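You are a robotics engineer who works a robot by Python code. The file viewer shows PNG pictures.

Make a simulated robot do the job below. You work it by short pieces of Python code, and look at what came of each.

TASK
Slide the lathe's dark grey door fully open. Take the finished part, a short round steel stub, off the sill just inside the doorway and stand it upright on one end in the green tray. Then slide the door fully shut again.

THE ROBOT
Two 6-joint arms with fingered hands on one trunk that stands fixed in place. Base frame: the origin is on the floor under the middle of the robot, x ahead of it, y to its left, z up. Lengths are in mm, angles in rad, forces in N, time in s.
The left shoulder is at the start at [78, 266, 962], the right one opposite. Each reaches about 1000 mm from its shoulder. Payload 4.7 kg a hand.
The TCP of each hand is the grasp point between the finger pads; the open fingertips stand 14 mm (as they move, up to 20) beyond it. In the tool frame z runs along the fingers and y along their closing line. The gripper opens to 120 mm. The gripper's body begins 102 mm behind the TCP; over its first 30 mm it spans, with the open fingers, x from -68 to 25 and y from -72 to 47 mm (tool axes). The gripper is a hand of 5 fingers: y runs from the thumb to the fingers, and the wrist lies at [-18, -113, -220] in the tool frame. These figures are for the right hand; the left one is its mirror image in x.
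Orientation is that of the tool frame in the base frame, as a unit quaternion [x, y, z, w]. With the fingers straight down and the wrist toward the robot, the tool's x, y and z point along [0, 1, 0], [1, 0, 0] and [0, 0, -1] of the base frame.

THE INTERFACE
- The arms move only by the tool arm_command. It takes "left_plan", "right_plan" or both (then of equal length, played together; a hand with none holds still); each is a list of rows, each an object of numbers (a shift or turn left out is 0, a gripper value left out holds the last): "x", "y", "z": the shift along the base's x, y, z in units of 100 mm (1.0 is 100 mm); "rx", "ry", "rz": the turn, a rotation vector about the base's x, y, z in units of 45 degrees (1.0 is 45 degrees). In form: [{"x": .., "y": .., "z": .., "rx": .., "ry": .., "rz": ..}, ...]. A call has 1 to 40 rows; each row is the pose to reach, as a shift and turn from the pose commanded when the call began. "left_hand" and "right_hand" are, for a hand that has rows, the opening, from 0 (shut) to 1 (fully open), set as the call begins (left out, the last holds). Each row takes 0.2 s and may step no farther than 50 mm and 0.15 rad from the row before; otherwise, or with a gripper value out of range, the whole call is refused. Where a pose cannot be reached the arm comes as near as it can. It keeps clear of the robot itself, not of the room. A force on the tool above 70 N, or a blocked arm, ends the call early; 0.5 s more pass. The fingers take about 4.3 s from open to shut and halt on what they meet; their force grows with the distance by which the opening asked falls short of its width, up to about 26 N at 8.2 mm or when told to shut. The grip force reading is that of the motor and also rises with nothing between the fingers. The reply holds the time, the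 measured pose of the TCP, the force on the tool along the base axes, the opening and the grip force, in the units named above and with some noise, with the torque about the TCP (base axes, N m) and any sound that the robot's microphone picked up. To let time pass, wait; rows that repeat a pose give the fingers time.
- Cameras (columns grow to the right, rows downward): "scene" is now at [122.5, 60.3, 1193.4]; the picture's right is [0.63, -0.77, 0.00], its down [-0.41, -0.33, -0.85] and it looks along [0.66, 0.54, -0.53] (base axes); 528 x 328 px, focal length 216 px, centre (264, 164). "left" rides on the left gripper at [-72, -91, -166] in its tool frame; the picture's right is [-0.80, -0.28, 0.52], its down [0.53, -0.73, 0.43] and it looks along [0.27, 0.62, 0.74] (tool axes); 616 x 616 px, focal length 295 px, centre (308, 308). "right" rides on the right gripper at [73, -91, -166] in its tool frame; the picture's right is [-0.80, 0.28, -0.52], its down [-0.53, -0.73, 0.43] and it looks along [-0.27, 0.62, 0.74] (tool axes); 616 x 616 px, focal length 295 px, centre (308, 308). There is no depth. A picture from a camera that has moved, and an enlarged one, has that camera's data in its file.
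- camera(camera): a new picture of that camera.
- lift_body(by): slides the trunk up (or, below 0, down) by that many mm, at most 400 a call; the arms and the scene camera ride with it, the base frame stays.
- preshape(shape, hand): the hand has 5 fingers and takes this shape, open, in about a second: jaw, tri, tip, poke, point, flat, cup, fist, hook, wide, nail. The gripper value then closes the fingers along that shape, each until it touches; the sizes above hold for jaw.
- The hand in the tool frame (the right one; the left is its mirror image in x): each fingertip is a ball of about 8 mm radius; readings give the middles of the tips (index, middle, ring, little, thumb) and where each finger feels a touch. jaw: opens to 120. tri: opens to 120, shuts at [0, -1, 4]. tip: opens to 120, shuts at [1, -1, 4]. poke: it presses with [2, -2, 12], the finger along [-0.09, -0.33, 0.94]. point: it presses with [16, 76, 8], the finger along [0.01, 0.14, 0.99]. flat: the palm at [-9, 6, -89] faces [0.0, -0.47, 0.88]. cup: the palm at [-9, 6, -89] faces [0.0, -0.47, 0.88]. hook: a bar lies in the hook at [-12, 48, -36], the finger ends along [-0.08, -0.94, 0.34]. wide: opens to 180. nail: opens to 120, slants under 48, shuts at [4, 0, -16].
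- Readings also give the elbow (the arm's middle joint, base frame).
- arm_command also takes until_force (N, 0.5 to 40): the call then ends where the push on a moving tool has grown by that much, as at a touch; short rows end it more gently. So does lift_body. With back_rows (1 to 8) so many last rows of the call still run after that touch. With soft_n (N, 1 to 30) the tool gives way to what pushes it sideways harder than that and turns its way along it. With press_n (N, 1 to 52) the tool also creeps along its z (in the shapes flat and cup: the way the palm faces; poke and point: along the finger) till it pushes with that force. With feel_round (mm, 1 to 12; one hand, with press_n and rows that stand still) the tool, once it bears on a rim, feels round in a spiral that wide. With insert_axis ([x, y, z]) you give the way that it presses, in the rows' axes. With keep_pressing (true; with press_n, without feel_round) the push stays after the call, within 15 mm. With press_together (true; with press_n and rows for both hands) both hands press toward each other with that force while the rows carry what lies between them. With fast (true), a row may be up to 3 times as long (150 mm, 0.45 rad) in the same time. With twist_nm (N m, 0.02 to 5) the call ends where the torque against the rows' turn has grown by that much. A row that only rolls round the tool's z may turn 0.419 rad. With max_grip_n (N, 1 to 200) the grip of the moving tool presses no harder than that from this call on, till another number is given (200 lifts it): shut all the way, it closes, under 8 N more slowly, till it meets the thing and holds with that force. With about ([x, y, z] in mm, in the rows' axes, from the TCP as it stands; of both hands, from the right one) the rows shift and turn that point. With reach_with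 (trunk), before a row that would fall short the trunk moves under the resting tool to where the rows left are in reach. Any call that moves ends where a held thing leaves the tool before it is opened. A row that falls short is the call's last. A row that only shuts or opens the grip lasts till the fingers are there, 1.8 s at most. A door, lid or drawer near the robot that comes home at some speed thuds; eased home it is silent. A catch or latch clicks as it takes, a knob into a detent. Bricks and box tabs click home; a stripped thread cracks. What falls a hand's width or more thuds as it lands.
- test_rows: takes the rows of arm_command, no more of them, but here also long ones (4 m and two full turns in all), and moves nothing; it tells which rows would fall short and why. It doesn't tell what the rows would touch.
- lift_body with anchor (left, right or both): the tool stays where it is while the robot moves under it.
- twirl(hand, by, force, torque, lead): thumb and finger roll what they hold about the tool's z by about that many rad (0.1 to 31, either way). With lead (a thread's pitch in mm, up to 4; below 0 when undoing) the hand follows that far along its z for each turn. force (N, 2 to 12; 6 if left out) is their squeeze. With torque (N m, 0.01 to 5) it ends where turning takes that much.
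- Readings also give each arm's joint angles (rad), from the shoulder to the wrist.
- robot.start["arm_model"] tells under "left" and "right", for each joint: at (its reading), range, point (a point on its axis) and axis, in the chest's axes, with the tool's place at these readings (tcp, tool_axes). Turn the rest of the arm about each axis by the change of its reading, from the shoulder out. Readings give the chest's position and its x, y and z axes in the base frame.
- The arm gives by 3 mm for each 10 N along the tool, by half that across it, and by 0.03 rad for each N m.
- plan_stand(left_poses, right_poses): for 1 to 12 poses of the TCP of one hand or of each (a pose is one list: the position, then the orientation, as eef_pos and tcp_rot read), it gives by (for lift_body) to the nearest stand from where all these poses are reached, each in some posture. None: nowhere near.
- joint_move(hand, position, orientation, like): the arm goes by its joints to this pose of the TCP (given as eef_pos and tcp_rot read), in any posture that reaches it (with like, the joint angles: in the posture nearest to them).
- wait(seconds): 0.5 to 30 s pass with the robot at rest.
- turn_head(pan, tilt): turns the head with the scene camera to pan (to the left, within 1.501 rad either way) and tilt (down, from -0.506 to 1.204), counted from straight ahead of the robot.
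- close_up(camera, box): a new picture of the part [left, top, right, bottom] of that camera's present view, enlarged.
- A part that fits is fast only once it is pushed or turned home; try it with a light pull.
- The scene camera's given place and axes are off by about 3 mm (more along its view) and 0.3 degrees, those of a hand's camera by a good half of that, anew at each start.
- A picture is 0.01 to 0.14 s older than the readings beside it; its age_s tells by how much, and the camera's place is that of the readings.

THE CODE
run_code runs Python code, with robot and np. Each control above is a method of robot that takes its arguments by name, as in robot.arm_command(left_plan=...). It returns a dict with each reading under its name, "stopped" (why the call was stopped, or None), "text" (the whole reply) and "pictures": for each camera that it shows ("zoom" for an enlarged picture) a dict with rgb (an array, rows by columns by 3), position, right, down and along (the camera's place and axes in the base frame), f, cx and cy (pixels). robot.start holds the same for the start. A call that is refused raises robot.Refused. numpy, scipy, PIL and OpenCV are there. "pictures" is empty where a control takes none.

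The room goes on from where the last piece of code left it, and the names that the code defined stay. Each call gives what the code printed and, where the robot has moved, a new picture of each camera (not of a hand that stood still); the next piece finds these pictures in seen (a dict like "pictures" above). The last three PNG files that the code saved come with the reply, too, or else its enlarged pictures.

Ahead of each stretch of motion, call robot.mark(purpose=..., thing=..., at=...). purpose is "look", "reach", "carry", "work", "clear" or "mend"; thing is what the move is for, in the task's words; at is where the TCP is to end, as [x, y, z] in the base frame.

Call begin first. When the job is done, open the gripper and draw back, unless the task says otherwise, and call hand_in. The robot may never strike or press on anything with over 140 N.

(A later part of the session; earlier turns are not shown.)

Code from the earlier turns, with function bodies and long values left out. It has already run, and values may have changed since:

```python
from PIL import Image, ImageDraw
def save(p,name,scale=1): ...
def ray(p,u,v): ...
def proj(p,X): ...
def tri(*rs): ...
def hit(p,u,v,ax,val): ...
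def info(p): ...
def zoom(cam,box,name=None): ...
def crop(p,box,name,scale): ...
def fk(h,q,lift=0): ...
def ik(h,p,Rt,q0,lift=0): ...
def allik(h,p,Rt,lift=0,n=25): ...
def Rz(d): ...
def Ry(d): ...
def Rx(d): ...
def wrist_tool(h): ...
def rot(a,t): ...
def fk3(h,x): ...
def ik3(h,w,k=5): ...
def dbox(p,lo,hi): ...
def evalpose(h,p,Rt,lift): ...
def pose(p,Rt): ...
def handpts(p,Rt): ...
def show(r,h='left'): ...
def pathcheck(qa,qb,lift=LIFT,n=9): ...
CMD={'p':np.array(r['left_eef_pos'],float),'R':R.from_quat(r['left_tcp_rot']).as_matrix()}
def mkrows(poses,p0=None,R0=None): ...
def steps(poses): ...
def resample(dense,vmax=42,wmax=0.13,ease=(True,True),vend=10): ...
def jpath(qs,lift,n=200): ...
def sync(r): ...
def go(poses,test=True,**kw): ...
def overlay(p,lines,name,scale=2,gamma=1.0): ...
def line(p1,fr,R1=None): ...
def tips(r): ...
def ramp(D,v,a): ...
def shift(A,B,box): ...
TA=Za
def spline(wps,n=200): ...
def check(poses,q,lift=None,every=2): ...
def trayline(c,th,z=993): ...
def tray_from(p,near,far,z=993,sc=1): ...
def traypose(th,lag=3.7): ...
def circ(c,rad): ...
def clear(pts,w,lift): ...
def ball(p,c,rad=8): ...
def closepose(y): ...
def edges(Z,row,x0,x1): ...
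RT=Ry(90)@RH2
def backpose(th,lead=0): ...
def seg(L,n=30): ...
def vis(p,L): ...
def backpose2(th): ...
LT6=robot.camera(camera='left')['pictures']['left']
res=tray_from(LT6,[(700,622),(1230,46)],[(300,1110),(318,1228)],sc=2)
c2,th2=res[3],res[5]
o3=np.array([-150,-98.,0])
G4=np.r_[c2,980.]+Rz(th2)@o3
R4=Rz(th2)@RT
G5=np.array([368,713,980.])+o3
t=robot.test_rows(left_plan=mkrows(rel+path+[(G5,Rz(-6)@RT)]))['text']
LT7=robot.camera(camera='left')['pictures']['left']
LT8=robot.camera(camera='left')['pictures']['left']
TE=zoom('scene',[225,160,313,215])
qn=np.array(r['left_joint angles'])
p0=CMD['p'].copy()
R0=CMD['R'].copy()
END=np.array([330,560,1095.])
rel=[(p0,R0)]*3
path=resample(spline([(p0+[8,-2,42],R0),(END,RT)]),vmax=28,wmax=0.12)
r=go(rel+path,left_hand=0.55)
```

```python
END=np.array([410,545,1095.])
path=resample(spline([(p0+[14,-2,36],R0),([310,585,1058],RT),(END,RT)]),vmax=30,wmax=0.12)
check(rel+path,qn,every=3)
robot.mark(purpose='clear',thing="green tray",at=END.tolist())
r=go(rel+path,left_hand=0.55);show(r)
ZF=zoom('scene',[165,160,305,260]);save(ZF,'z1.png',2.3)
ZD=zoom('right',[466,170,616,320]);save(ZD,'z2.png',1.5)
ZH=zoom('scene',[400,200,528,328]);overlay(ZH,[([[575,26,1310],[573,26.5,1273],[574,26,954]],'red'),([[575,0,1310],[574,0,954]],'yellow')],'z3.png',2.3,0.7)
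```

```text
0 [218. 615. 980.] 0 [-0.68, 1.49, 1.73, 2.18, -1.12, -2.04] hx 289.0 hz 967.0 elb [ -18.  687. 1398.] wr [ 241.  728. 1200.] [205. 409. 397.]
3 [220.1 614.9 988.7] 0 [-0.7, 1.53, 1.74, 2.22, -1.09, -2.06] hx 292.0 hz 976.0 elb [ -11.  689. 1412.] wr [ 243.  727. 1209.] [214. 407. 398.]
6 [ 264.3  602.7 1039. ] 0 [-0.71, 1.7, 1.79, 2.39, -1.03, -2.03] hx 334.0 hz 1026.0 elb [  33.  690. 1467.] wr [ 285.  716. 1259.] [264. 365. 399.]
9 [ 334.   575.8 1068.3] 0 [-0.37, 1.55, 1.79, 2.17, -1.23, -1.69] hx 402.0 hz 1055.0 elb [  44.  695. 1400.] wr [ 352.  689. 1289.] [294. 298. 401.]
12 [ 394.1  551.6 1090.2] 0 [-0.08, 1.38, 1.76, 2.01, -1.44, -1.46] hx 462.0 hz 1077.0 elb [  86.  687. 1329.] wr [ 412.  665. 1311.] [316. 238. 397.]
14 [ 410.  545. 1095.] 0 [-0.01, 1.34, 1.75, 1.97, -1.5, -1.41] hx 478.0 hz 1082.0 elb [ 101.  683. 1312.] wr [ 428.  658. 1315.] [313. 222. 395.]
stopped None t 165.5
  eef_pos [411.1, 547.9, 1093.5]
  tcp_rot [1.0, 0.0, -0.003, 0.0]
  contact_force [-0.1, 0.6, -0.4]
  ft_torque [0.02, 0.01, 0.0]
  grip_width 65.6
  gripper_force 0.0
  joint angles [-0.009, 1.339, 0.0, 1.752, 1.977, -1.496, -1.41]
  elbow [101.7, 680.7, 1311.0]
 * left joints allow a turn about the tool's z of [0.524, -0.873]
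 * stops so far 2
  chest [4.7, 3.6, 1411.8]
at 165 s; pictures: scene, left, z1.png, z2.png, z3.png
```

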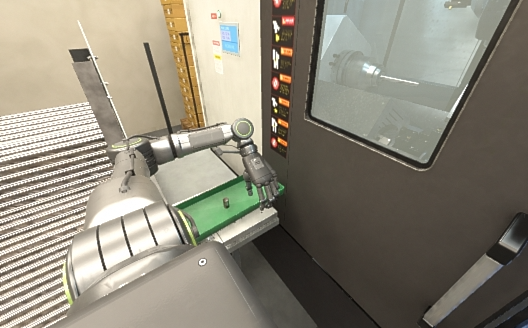

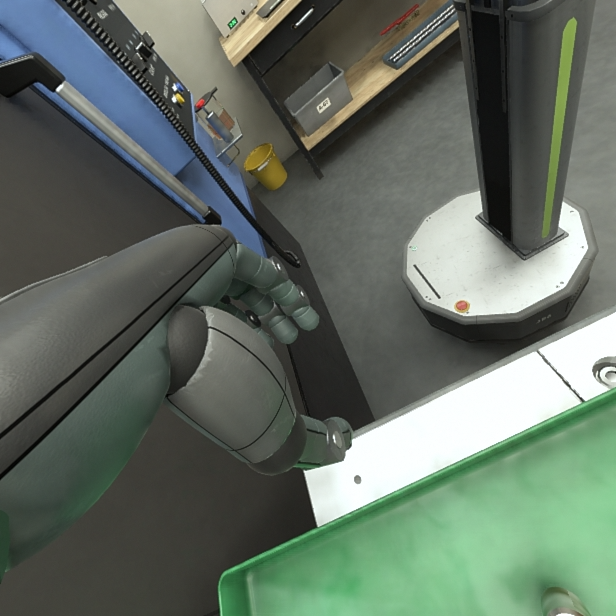

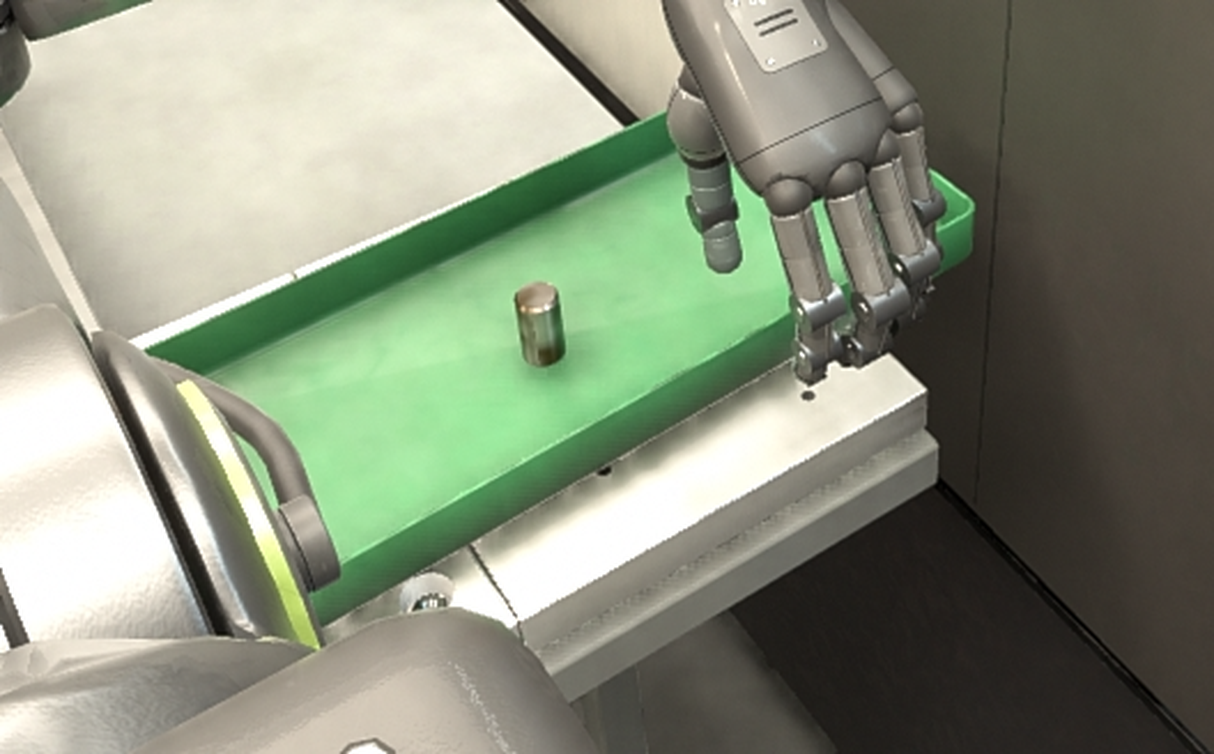

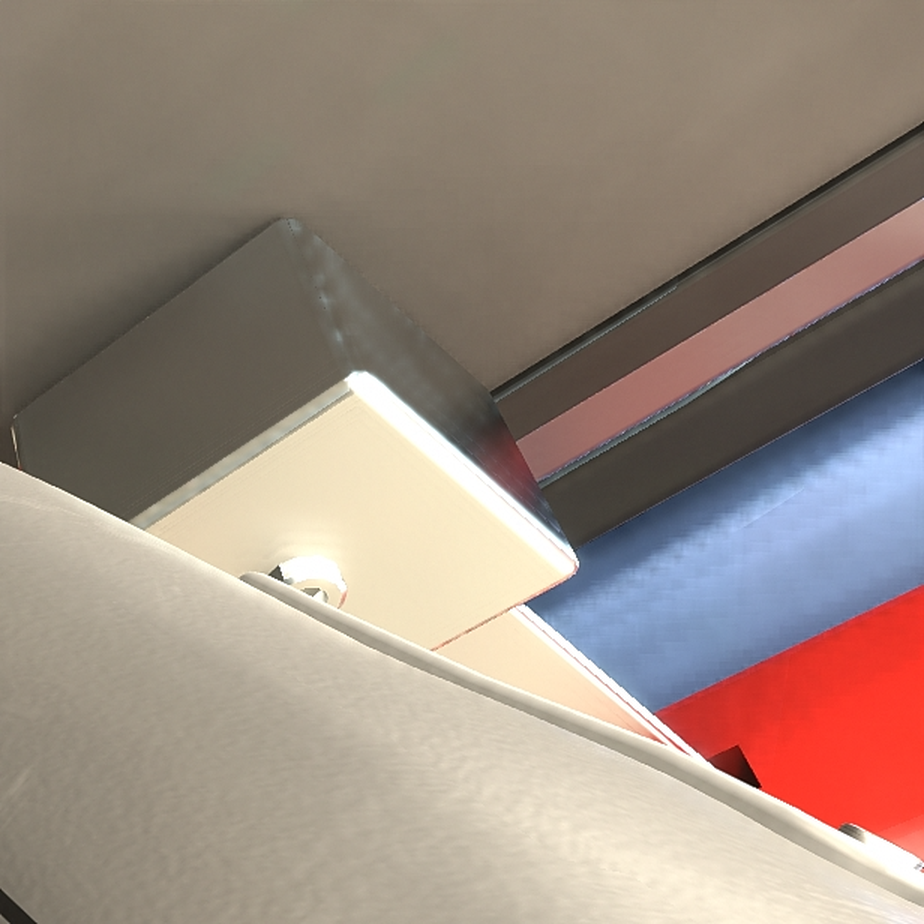

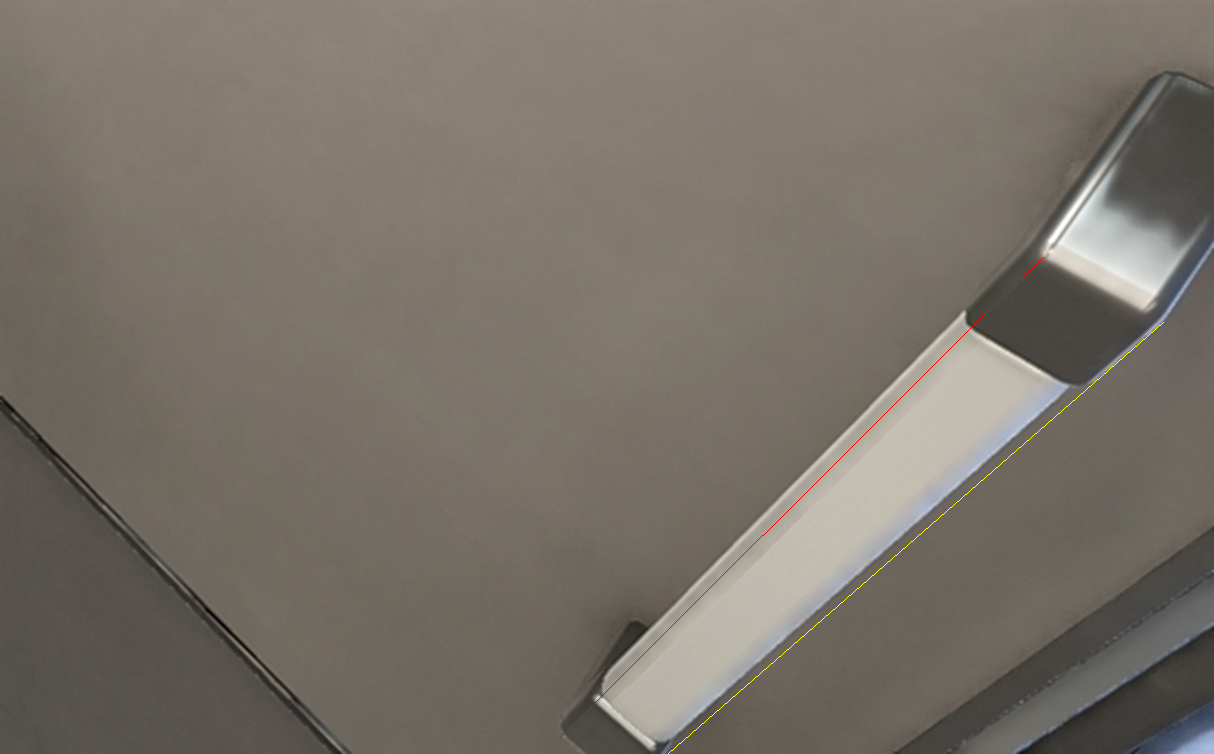

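```python
print('bracket now',hit(ZD,14/1.5,420/1.5,0,650),hit(ZD,282/1.5,217/1.5,0,650),'(start y -17.5, -20.8)')
LF=seen['left']
print(tray_from(LF,[(318,527),(614,390)],[(219,590),(220,612)]),'(start 367, 713, 0.2)')
print('stub',hit(ZF,543/2.3,350/2.3,2,955))
```

```text
bracket now [ 650.   -18.1 1960.2] [ 650.   -17.5 1998.1] (start y -17.5, -20.8)
('corner', array([611.8, 625.3]), 'centre', array([361.1, 715.9]), 'theta', 1.9) (start 367, 713, 0.2)
stub [362.6 713.9 955. ]
at 165 s; pictures: none, as the robot has not moved
```

Request:
hand_in()

```text
Handed in.
```

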